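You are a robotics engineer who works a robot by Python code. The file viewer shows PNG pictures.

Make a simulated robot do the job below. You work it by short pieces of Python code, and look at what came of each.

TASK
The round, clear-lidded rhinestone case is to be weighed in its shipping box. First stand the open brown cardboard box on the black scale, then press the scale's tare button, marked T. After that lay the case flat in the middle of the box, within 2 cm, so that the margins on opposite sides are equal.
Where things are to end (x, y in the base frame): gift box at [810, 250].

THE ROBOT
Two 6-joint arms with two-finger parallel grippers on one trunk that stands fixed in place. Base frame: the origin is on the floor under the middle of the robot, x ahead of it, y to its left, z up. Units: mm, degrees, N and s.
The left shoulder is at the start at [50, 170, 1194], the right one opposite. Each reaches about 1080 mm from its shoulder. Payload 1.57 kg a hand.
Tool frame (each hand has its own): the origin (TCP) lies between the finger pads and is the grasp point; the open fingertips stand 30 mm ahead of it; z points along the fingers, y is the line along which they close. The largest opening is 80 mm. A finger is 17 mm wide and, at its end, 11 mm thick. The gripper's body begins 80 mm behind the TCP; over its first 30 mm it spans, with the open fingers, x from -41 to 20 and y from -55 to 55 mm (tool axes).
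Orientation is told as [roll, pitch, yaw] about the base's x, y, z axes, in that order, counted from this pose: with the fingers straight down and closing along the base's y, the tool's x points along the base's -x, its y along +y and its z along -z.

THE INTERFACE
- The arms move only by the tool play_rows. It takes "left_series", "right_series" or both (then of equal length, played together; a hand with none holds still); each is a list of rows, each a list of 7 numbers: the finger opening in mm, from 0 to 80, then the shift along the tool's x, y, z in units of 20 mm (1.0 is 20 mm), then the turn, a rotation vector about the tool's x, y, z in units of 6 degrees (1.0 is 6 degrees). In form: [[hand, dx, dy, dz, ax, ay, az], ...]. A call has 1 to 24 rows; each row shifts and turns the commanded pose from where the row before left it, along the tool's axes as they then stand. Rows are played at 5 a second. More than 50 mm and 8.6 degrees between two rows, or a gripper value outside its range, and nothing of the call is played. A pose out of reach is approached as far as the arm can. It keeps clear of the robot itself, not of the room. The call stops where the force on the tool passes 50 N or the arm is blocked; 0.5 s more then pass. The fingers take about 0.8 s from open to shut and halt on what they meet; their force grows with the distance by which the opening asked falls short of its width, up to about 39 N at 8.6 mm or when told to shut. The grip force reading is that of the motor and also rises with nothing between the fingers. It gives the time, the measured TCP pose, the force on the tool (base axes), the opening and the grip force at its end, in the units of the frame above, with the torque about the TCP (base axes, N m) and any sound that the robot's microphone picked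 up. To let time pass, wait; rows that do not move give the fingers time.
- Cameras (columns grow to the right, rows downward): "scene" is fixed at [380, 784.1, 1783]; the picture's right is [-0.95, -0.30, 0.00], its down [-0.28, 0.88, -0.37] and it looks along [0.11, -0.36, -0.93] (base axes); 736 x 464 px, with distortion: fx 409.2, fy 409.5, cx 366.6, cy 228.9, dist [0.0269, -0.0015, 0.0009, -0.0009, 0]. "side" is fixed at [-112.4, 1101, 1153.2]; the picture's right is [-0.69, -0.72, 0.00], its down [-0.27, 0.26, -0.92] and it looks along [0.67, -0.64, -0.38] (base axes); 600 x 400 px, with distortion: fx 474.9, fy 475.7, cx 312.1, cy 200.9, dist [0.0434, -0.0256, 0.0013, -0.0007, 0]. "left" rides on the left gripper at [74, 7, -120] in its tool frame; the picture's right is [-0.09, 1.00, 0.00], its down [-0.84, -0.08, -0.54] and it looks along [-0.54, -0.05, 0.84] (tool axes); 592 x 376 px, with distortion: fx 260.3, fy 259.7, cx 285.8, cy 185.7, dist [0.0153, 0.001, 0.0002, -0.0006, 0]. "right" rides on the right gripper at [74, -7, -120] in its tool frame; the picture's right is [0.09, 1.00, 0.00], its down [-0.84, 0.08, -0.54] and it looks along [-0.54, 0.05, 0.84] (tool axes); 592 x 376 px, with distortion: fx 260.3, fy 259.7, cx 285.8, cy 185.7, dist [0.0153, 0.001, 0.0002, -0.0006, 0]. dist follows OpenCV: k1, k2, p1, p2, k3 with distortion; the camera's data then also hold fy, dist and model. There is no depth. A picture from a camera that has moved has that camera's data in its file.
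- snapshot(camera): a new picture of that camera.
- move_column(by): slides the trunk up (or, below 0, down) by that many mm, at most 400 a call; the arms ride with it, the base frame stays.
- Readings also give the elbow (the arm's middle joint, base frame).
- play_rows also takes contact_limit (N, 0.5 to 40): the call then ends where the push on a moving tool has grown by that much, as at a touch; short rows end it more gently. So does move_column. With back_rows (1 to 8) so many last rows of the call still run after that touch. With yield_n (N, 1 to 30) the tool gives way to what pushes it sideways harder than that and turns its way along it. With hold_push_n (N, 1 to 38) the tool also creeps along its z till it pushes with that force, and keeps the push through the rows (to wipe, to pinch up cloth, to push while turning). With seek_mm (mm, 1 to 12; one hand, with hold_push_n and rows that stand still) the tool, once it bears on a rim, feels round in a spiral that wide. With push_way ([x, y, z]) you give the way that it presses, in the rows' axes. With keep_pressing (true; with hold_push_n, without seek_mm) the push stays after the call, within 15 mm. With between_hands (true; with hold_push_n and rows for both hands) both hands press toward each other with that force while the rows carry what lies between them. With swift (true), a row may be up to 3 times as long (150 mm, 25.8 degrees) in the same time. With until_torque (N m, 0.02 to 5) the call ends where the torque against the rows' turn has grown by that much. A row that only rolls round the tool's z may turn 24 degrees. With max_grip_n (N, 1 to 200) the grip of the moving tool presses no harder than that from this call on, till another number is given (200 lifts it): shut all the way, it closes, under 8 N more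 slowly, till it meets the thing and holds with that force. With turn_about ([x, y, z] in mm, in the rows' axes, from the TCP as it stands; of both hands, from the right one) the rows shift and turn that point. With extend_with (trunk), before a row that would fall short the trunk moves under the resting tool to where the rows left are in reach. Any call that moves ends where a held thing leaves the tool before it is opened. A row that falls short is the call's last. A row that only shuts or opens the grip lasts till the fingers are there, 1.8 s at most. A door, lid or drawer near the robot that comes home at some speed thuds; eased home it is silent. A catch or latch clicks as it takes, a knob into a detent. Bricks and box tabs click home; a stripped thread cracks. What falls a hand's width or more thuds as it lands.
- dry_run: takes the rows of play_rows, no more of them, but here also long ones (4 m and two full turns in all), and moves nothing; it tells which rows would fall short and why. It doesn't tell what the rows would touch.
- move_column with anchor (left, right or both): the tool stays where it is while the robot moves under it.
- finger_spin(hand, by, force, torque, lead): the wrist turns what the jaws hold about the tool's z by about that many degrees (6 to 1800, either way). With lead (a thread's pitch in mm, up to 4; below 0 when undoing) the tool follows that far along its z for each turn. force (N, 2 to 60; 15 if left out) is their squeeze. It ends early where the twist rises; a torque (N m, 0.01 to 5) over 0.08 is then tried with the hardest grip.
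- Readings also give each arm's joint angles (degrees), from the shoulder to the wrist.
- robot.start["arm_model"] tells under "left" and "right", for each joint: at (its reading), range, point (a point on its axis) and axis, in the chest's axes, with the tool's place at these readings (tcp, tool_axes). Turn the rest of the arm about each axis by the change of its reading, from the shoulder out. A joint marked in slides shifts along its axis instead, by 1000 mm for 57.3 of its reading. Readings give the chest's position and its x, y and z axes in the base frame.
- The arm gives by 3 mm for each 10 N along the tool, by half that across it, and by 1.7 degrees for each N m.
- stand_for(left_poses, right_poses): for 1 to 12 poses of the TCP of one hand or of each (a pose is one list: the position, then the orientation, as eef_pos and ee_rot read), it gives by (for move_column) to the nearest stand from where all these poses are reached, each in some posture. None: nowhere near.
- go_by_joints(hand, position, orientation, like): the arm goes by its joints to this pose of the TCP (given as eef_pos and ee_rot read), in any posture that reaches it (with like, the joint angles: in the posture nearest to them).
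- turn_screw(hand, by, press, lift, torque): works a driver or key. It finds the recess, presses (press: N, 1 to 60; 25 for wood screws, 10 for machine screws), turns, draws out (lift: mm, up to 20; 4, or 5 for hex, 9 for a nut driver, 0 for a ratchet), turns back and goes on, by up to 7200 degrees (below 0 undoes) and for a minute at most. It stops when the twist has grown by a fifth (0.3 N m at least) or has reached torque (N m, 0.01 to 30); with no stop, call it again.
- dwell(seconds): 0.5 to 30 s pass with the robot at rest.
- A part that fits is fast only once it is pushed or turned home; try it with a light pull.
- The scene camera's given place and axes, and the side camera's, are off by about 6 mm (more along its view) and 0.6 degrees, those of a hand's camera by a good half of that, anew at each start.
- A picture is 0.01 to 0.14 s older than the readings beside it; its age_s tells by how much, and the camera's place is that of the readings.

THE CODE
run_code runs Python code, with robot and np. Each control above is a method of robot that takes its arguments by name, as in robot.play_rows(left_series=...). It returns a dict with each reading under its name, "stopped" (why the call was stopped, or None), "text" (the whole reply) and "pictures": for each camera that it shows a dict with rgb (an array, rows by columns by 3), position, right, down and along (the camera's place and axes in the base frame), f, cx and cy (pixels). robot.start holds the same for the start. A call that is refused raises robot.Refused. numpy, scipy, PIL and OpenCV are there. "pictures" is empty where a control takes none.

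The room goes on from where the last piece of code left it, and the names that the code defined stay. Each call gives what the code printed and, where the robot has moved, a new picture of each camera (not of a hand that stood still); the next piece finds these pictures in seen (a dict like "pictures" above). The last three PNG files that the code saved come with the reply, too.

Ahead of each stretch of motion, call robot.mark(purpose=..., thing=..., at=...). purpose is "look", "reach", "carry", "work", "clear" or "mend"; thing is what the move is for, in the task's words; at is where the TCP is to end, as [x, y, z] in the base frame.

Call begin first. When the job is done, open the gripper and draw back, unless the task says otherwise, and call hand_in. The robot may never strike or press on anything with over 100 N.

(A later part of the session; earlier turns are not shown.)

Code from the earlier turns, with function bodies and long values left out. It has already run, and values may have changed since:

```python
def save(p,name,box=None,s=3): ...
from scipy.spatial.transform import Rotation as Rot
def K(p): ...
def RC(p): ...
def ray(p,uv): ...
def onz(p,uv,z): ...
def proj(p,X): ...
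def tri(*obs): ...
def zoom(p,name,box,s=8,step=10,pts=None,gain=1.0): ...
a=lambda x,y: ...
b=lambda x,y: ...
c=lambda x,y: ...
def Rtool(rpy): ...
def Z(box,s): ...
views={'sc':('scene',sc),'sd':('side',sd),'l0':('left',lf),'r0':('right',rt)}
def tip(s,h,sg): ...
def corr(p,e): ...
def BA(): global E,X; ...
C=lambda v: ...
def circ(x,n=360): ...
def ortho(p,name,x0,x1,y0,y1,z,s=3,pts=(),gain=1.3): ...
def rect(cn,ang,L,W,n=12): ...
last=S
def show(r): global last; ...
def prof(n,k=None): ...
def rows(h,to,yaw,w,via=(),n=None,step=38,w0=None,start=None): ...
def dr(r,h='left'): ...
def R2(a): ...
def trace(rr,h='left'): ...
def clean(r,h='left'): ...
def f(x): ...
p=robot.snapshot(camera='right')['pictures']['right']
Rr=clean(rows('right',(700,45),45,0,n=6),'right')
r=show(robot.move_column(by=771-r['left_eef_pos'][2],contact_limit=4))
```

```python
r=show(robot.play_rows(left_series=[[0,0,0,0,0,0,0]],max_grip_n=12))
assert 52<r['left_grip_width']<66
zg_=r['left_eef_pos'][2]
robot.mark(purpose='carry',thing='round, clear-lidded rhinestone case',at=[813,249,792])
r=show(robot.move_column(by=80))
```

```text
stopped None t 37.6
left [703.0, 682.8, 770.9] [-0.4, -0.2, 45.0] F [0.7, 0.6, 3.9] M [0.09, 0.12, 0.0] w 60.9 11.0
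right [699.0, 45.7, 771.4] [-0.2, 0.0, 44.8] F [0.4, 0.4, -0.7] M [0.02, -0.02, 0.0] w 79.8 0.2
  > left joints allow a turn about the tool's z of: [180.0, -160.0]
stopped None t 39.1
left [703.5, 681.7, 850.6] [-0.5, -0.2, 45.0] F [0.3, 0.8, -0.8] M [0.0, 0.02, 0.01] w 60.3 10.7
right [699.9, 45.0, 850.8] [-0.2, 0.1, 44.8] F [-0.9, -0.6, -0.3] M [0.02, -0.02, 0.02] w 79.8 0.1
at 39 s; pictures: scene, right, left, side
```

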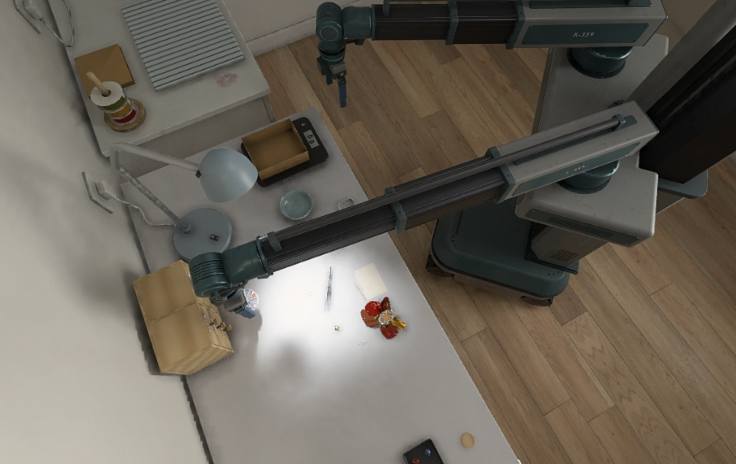

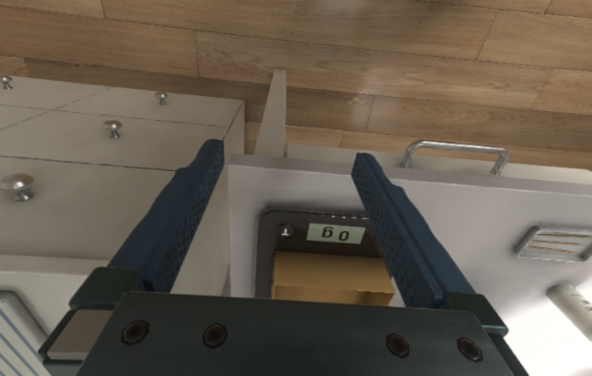

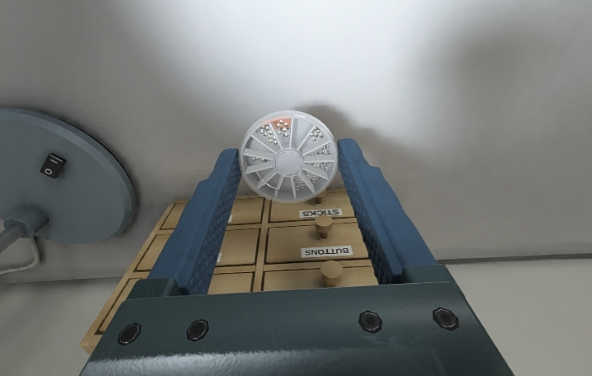

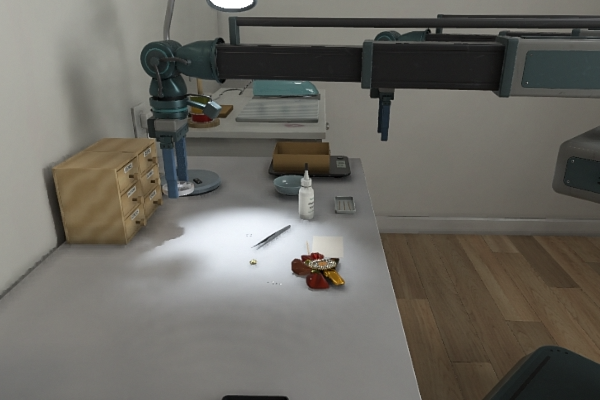

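```python
P8=dict(seen); views['l8']=('left',P8['left'])
cp=onz(C('l8'),(288.5,162.5),r['left_eef_pos'][2]-20); print('case in hand',cp-r['left_eef_pos'])
bcen=np.array([812.3,249.2])
L=clean(rows('left',bcen,-45.2,0,via=[(715,495)],n=15))
r=show(robot.play_rows(left_series=L))
```

```text
case in hand [  0.6   0.4 -20. ]
ok dz [2.  2.5 3.  3.5 4. ]
dz 3.0 rows 15
stopped None t 40.6
left [705.4, 583.5, 851.3] [-0.6, 0.2, 25.7] F [0.6, -0.4, 0.3] M [-0.01, 0.02, 0.01] w 60.3 10.5
right [699.7, 44.9, 850.8] [-0.2, 0.0, 44.8] F [0.2, -0.7, 1.2] M [-0.03, -0.03, -0.01] w 79.8 0.0
  > left hand out of reach, approached as far as the arm can: row 5 (row 5: the arm can't take that pose from this posture; short by 30.0 mm and 6.0 degrees)
  > left joints allow a turn about the tool's z of: [160.0, -180.0]
at 41 s; pictures: scene, left, side
```

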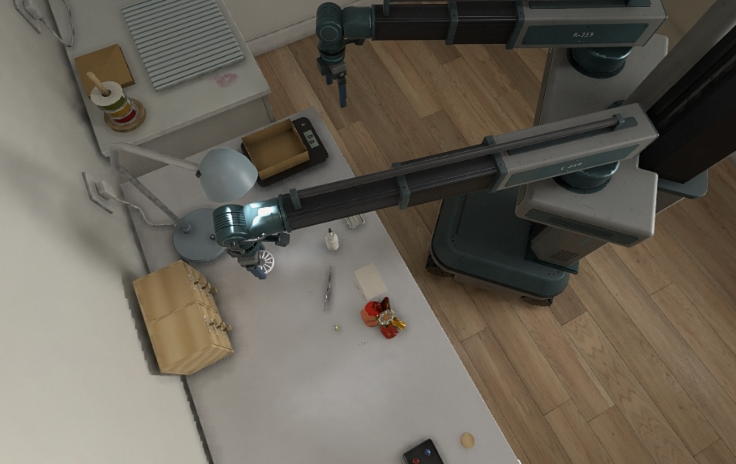

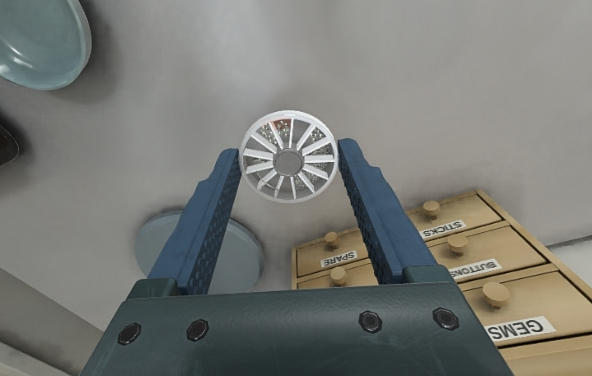

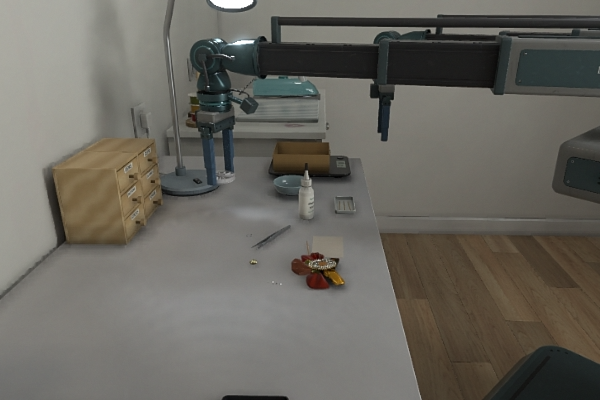

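```python
def rows3(h,to,yaw,w,via=(),n=None):
    base=rows(h,to,yaw,w,via=via,n=n); tr=trace(base,h); u=prof(len(base)); e0=np.array(last[h+'_ee_rot'],float)
    Rs=[Rtool([e0[0]*(1-ui),e0[1]*(1-ui),y]) for ui,(p,y) in zip(u,tr)]
    return [[float(w),*(Rs[i].T@np.r_[tr[i+1][0]-tr[i][0],0]/20).tolist(),*(np.degrees(Rot.from_matrix(Rs[i].T@Rs[i+1]).as_rotvec())/6).tolist()] for i in range(len(base))]
L=clean(rows3('left',bcen,-45.2,0,via=[(735,430)],n=13))
r=show(robot.play_rows(left_series=L))
```

```text
ok dz [-0.5  0.   0.5  1.   1.5  2.   2.5  3.   3.5  4. ]
dz 1.0 rows 13
stopped None t 41.6
left [712.1, 547.6, 850.0] [-0.2, -0.2, 17.9] F [0.4, 0.3, -0.6] M [0.0, 0.02, 0.01] w 60.3 10.9
right [699.7, 45.0, 850.9] [-0.2, 0.0, 44.8] F [-0.2, -0.3, -0.3] M [-0.01, 0.01, 0.0] w 79.8 0.1
  > left hand out of reach, approached as far as the arm can: row 3 (row 3: the arm can't take that pose from this posture; short by 13.0 mm and 3.0 degrees)
  > left joints allow a turn about the tool's z of: [160.0, -180.0]
at 42 s; pictures: scene, left, side
```

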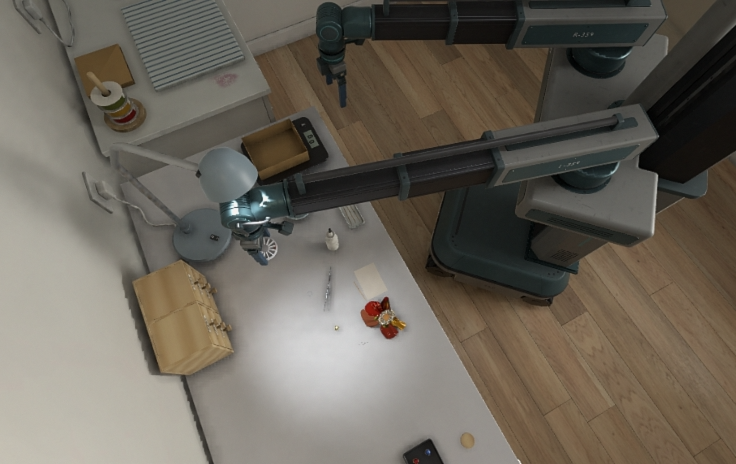

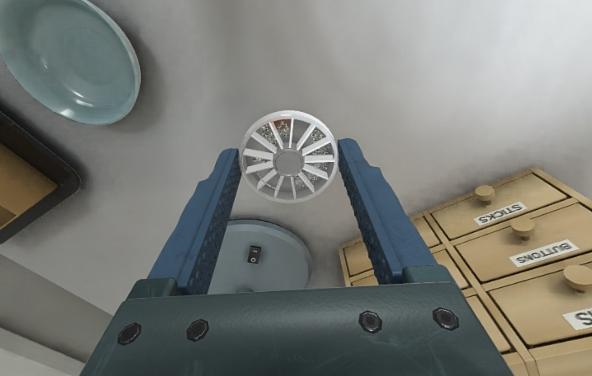

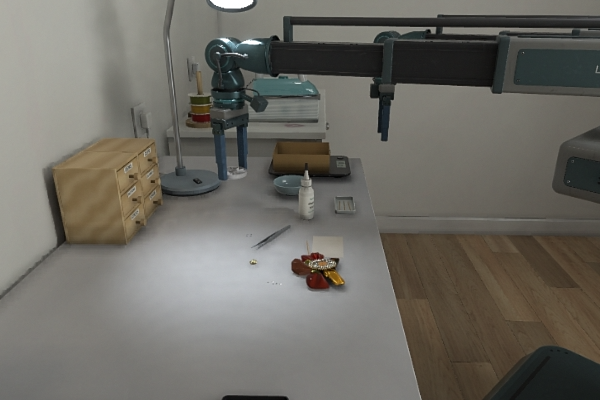

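```python
j=list(r['left_joint angles']);print(j)
like=[5.9,0,j[2],j[3]+.2,0,-90,-51.1]
try:
    r=show(robot.go_by_joints(hand='left',position=[812.3,249.2,r['left_eef_pos'][2]],orientation=[0,0,-45.2],like=like))
except robot.Refused as e: print('refused',e)
```

```text
[29.8, 0.0, 9.4, 11.2, 0.3, -89.8, -11.9]
stopped None t 44.2
left [812.0, 250.0, 850.9] [-0.1, 0.0, -45.0] F [-0.2, -1.5, -0.3] M [-0.01, -0.01, -0.04] w 60.3 11.0
right [699.2, 43.8, 850.8] [-0.1, 0.0, 44.8] F [0.3, 0.8, -0.2] M [0.0, -0.01, 0.01] w 79.8 0.1
at 44 s; pictures: scene, left, side
```

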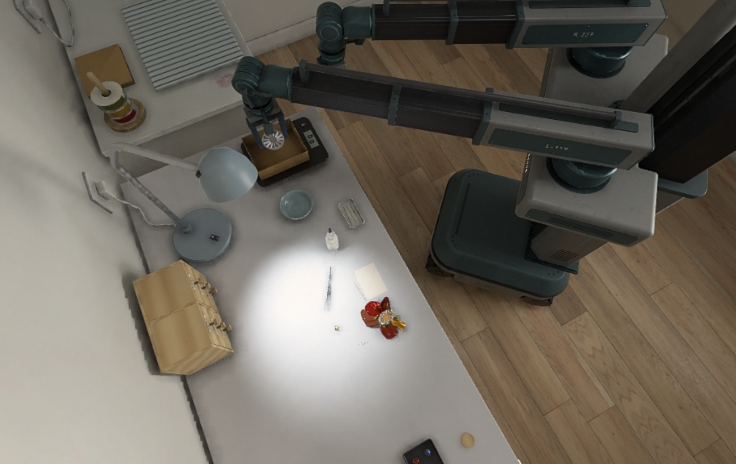

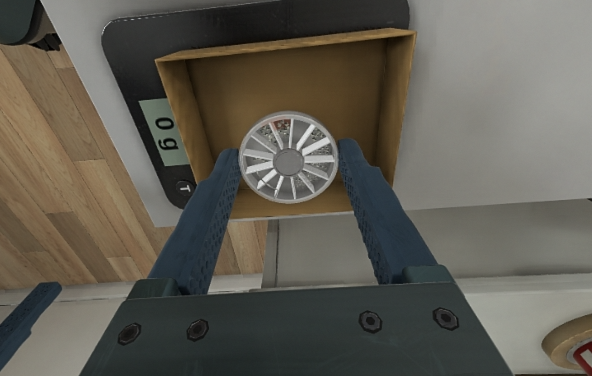

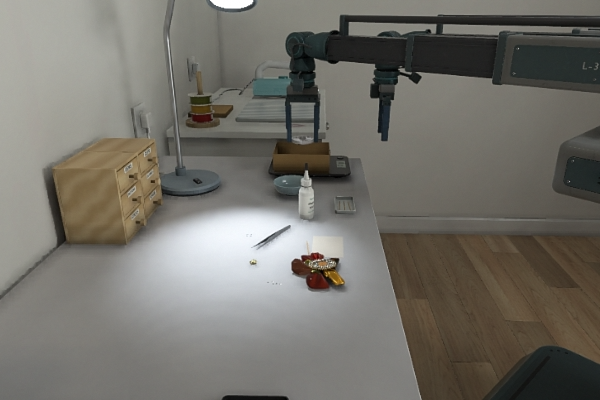

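```python
P9=dict(seen); views['l9']=('left',P9['left'])
Rt=Rtool(r['left_ee_rot']); e=np.array([Rt.T@(onz(C('l9'),q,804)-r['left_eef_pos']) for q in((155,60),(416,32),(235,220),(350,212))]);print(e)
assert abs(e[0,1]+e[1,1])<12 and abs(e[:,0].mean())<6
r=show(robot.move_column(by=-52))
r=show(robot.move_column(by=-9,contact_limit=3))
```

```text
[[ 58.9 -74.4  47. ]
 [ 58.8  74.3  46.8]
 [-65.5 -52.6  47. ]
 [-65.6  43.1  46.8]]
stopped None t 45.2
left [812.1, 250.6, 797.6] [-0.1, 0.0, -45.0] F [-0.5, 0.2, -1.3] M [0.01, 0.0, 0.02] w 60.3 10.8
right [699.0, 44.8, 797.5] [-0.1, 0.0, 44.8] F [-1.1, -0.3, 0.0] M [0.04, 0.01, 0.02] w 79.8 0.0
stopped the force on the tool changed by as much as was asked; the commanded pose is now the measured one t 46.7
left [812.5, 250.8, 789.2] [-0.1, -0.1, -45.0] F [0.2, 0.1, 1.3] M [-0.04, 0.02, 0.02] w 60.3 10.1
right [698.1, 44.9, 790.8] [-0.1, 0.0, 44.8] F [-0.1, -0.2, 0.1] M [0.0, 0.02, 0.01] w 79.8 0.1
  > stopped: the force on the tool changed by as much as was asked; the commanded pose is now the measured one
at 47 s; pictures: scene, right, left, side
```

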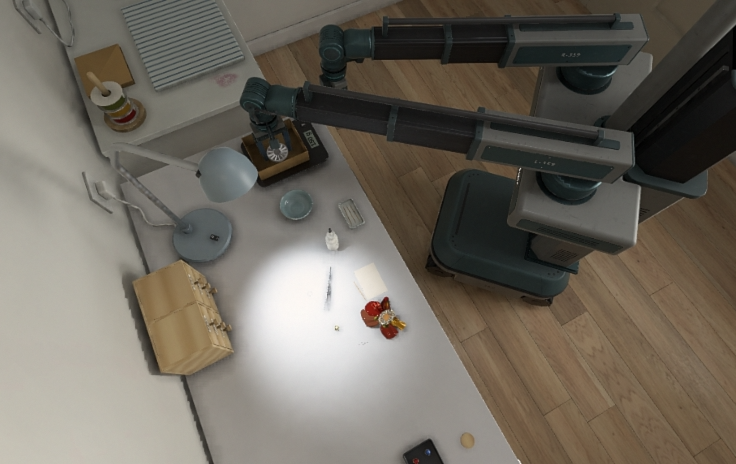

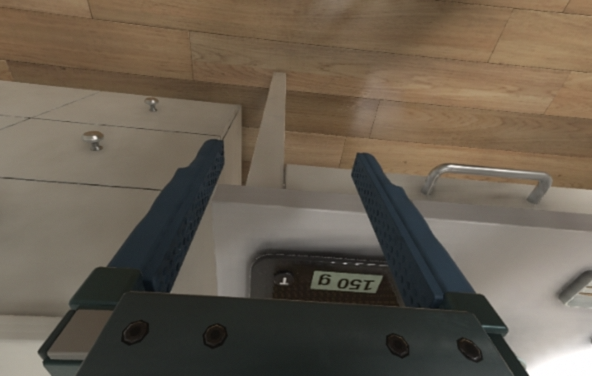

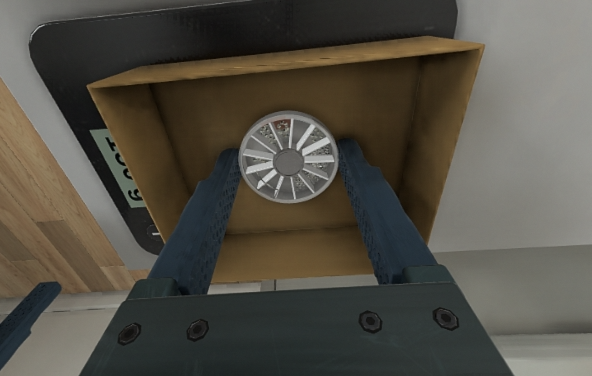

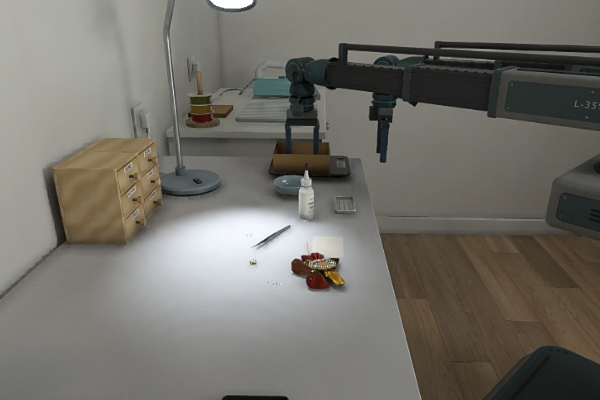

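```python
robot.mark(purpose='clear',thing='round, clear-lidded rhinestone case',at=[812.5,250.8,940])
r=show(robot.play_rows(left_series=[[80,0,0,0,0,0,0]]))
assert r['left_grip_width']>70
r=show(robot.move_column(by=150))
```

```text
stopped None t 47.5
left [812.2, 250.9, 789.2] [-0.2, -0.1, -45.0] F [0.3, -0.1, 0.8] M [0.0, -0.03, -0.02] w 79.8 0.1
right [698.1, 44.9, 790.8] [-0.1, 0.0, 44.8] F [0.1, -0.4, 0.9] M [0.01, 0.02, 0.02] w 79.8 0.1
  > left joints allow a turn about the tool's z of: [120.0, -220.0]
stopped None t 49.8
left [811.3, 250.4, 938.2] [-0.2, -0.1, -45.0] F [0.3, 0.7, 0.0] M [0.04, -0.01, 0.0] w 79.8 0.1
right [698.6, 44.8, 939.0] [-0.1, 0.0, 44.8] F [0.2, 0.7, -0.1] M [-0.03, 0.02, 0.02] w 79.8 0.0
at 50 s; pictures: scene, right, left, side
```

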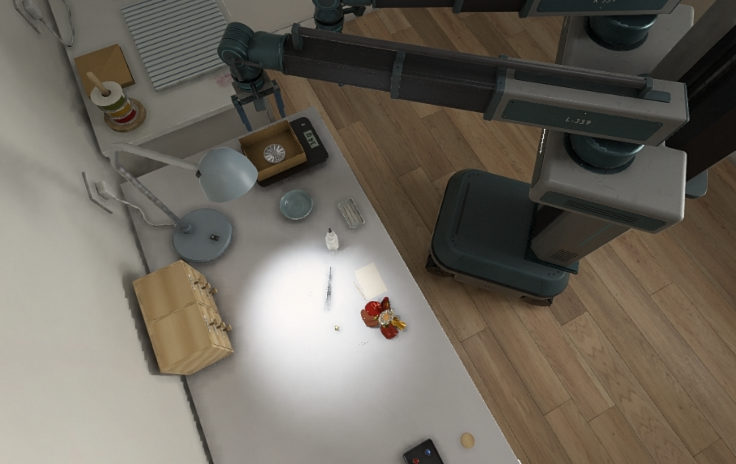

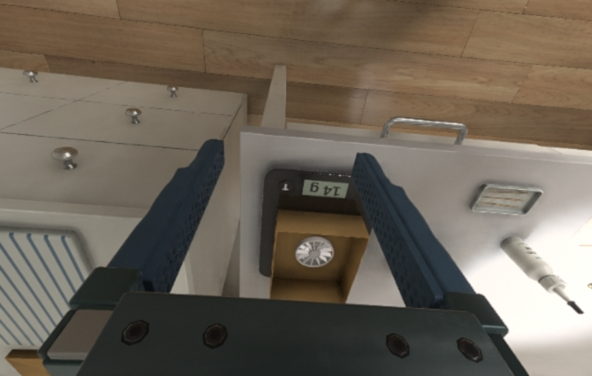

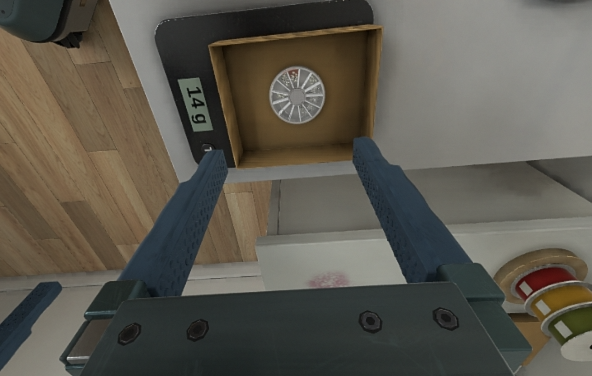

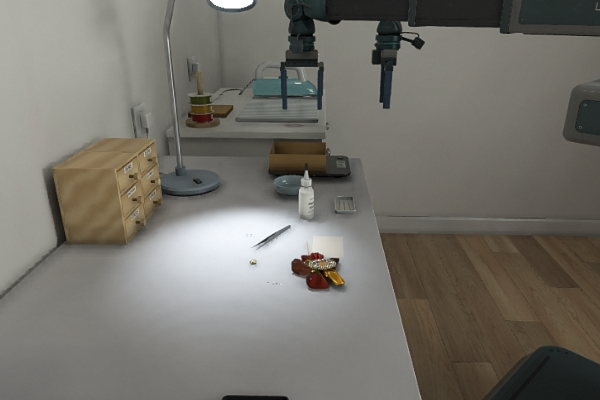

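```python
PA=dict(seen)
views['lA']=('left',PA['left']);views['rA']=('right',PA['right']);views['scA']=('scene',PA['scene']);views['sdA']=('side',PA['side'])
e=np.array([onz(C('lA'),q,803) for q in((209,44.5),(382,26),(238,168.5),(352,159.5))]);print(e)
cen=(e[1]+e[2])/2;print('box centre',cen)
print('case',tri((C('lA'),(297,96)),(C('rA'),(314,253)),(C('scA'),(274,153))))
ortho(C('lA'),'a.png',660,960,80,390,803,3,np.vstack([rect(cen[:2],45,148,123),cen[:2]]),gain=1.6)
ortho(C('lA'),'b.png',660,960,80,390,760,3,np.vstack([rect(cen[:2],45,148,123),cen[:2]]),gain=1.6)
ortho(C('l0'),'c.png',660,960,80,390,759,3,np.vstack([rect(cen[:2],45,148,123),cen[:2],[810,250]]),gain=1.6)
```

```text
[[725.2 245.9 803. ]
 [830.2 349.9 803. ]
 [813.3 158.7 803. ]
 [903.7 248.6 803. ]]
box centre [821.7 254.3 803. ]
case (array([819. , 255.2, 767.7]), [0.5, 1.0, 0.5])
at 50 s; pictures: a.png, b.png, c.png
```

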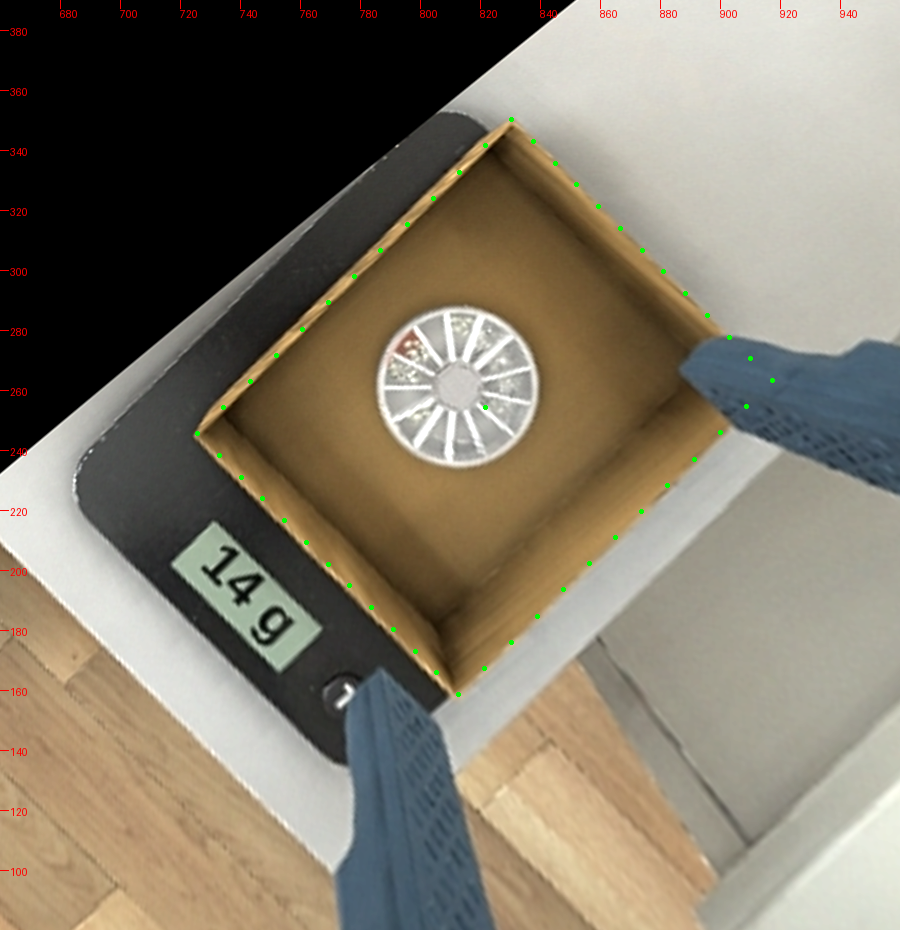

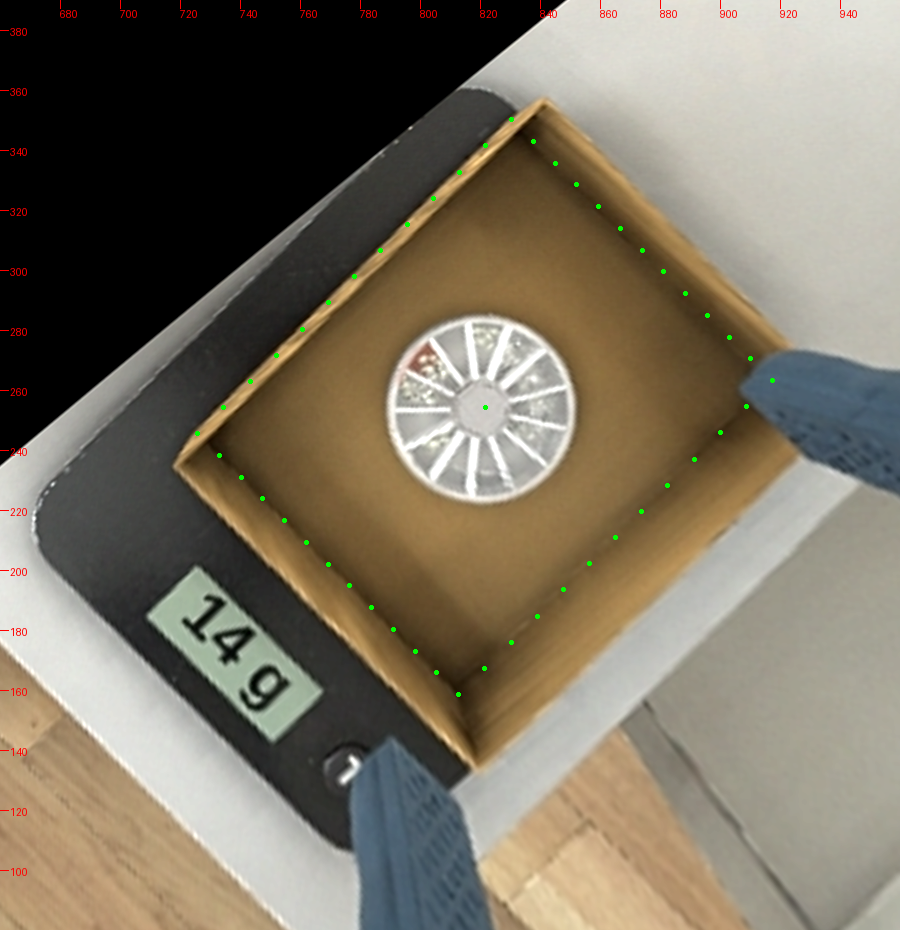

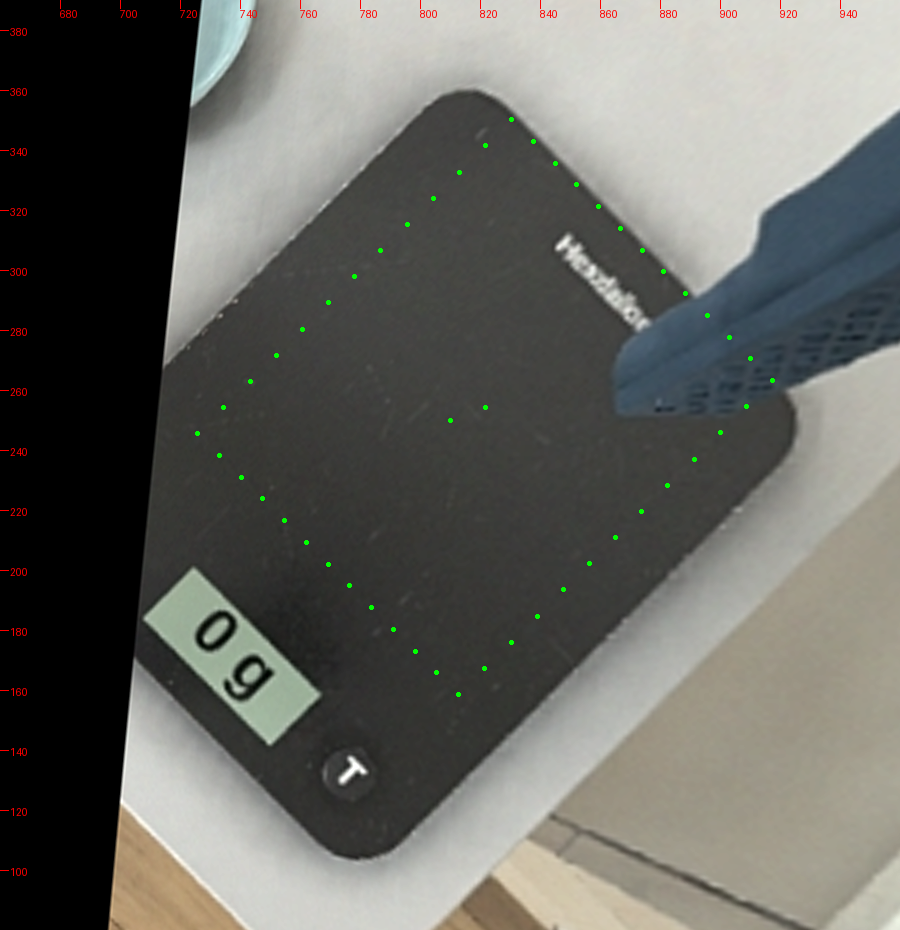

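Request:
hand_in()

```text
Handed in.
```

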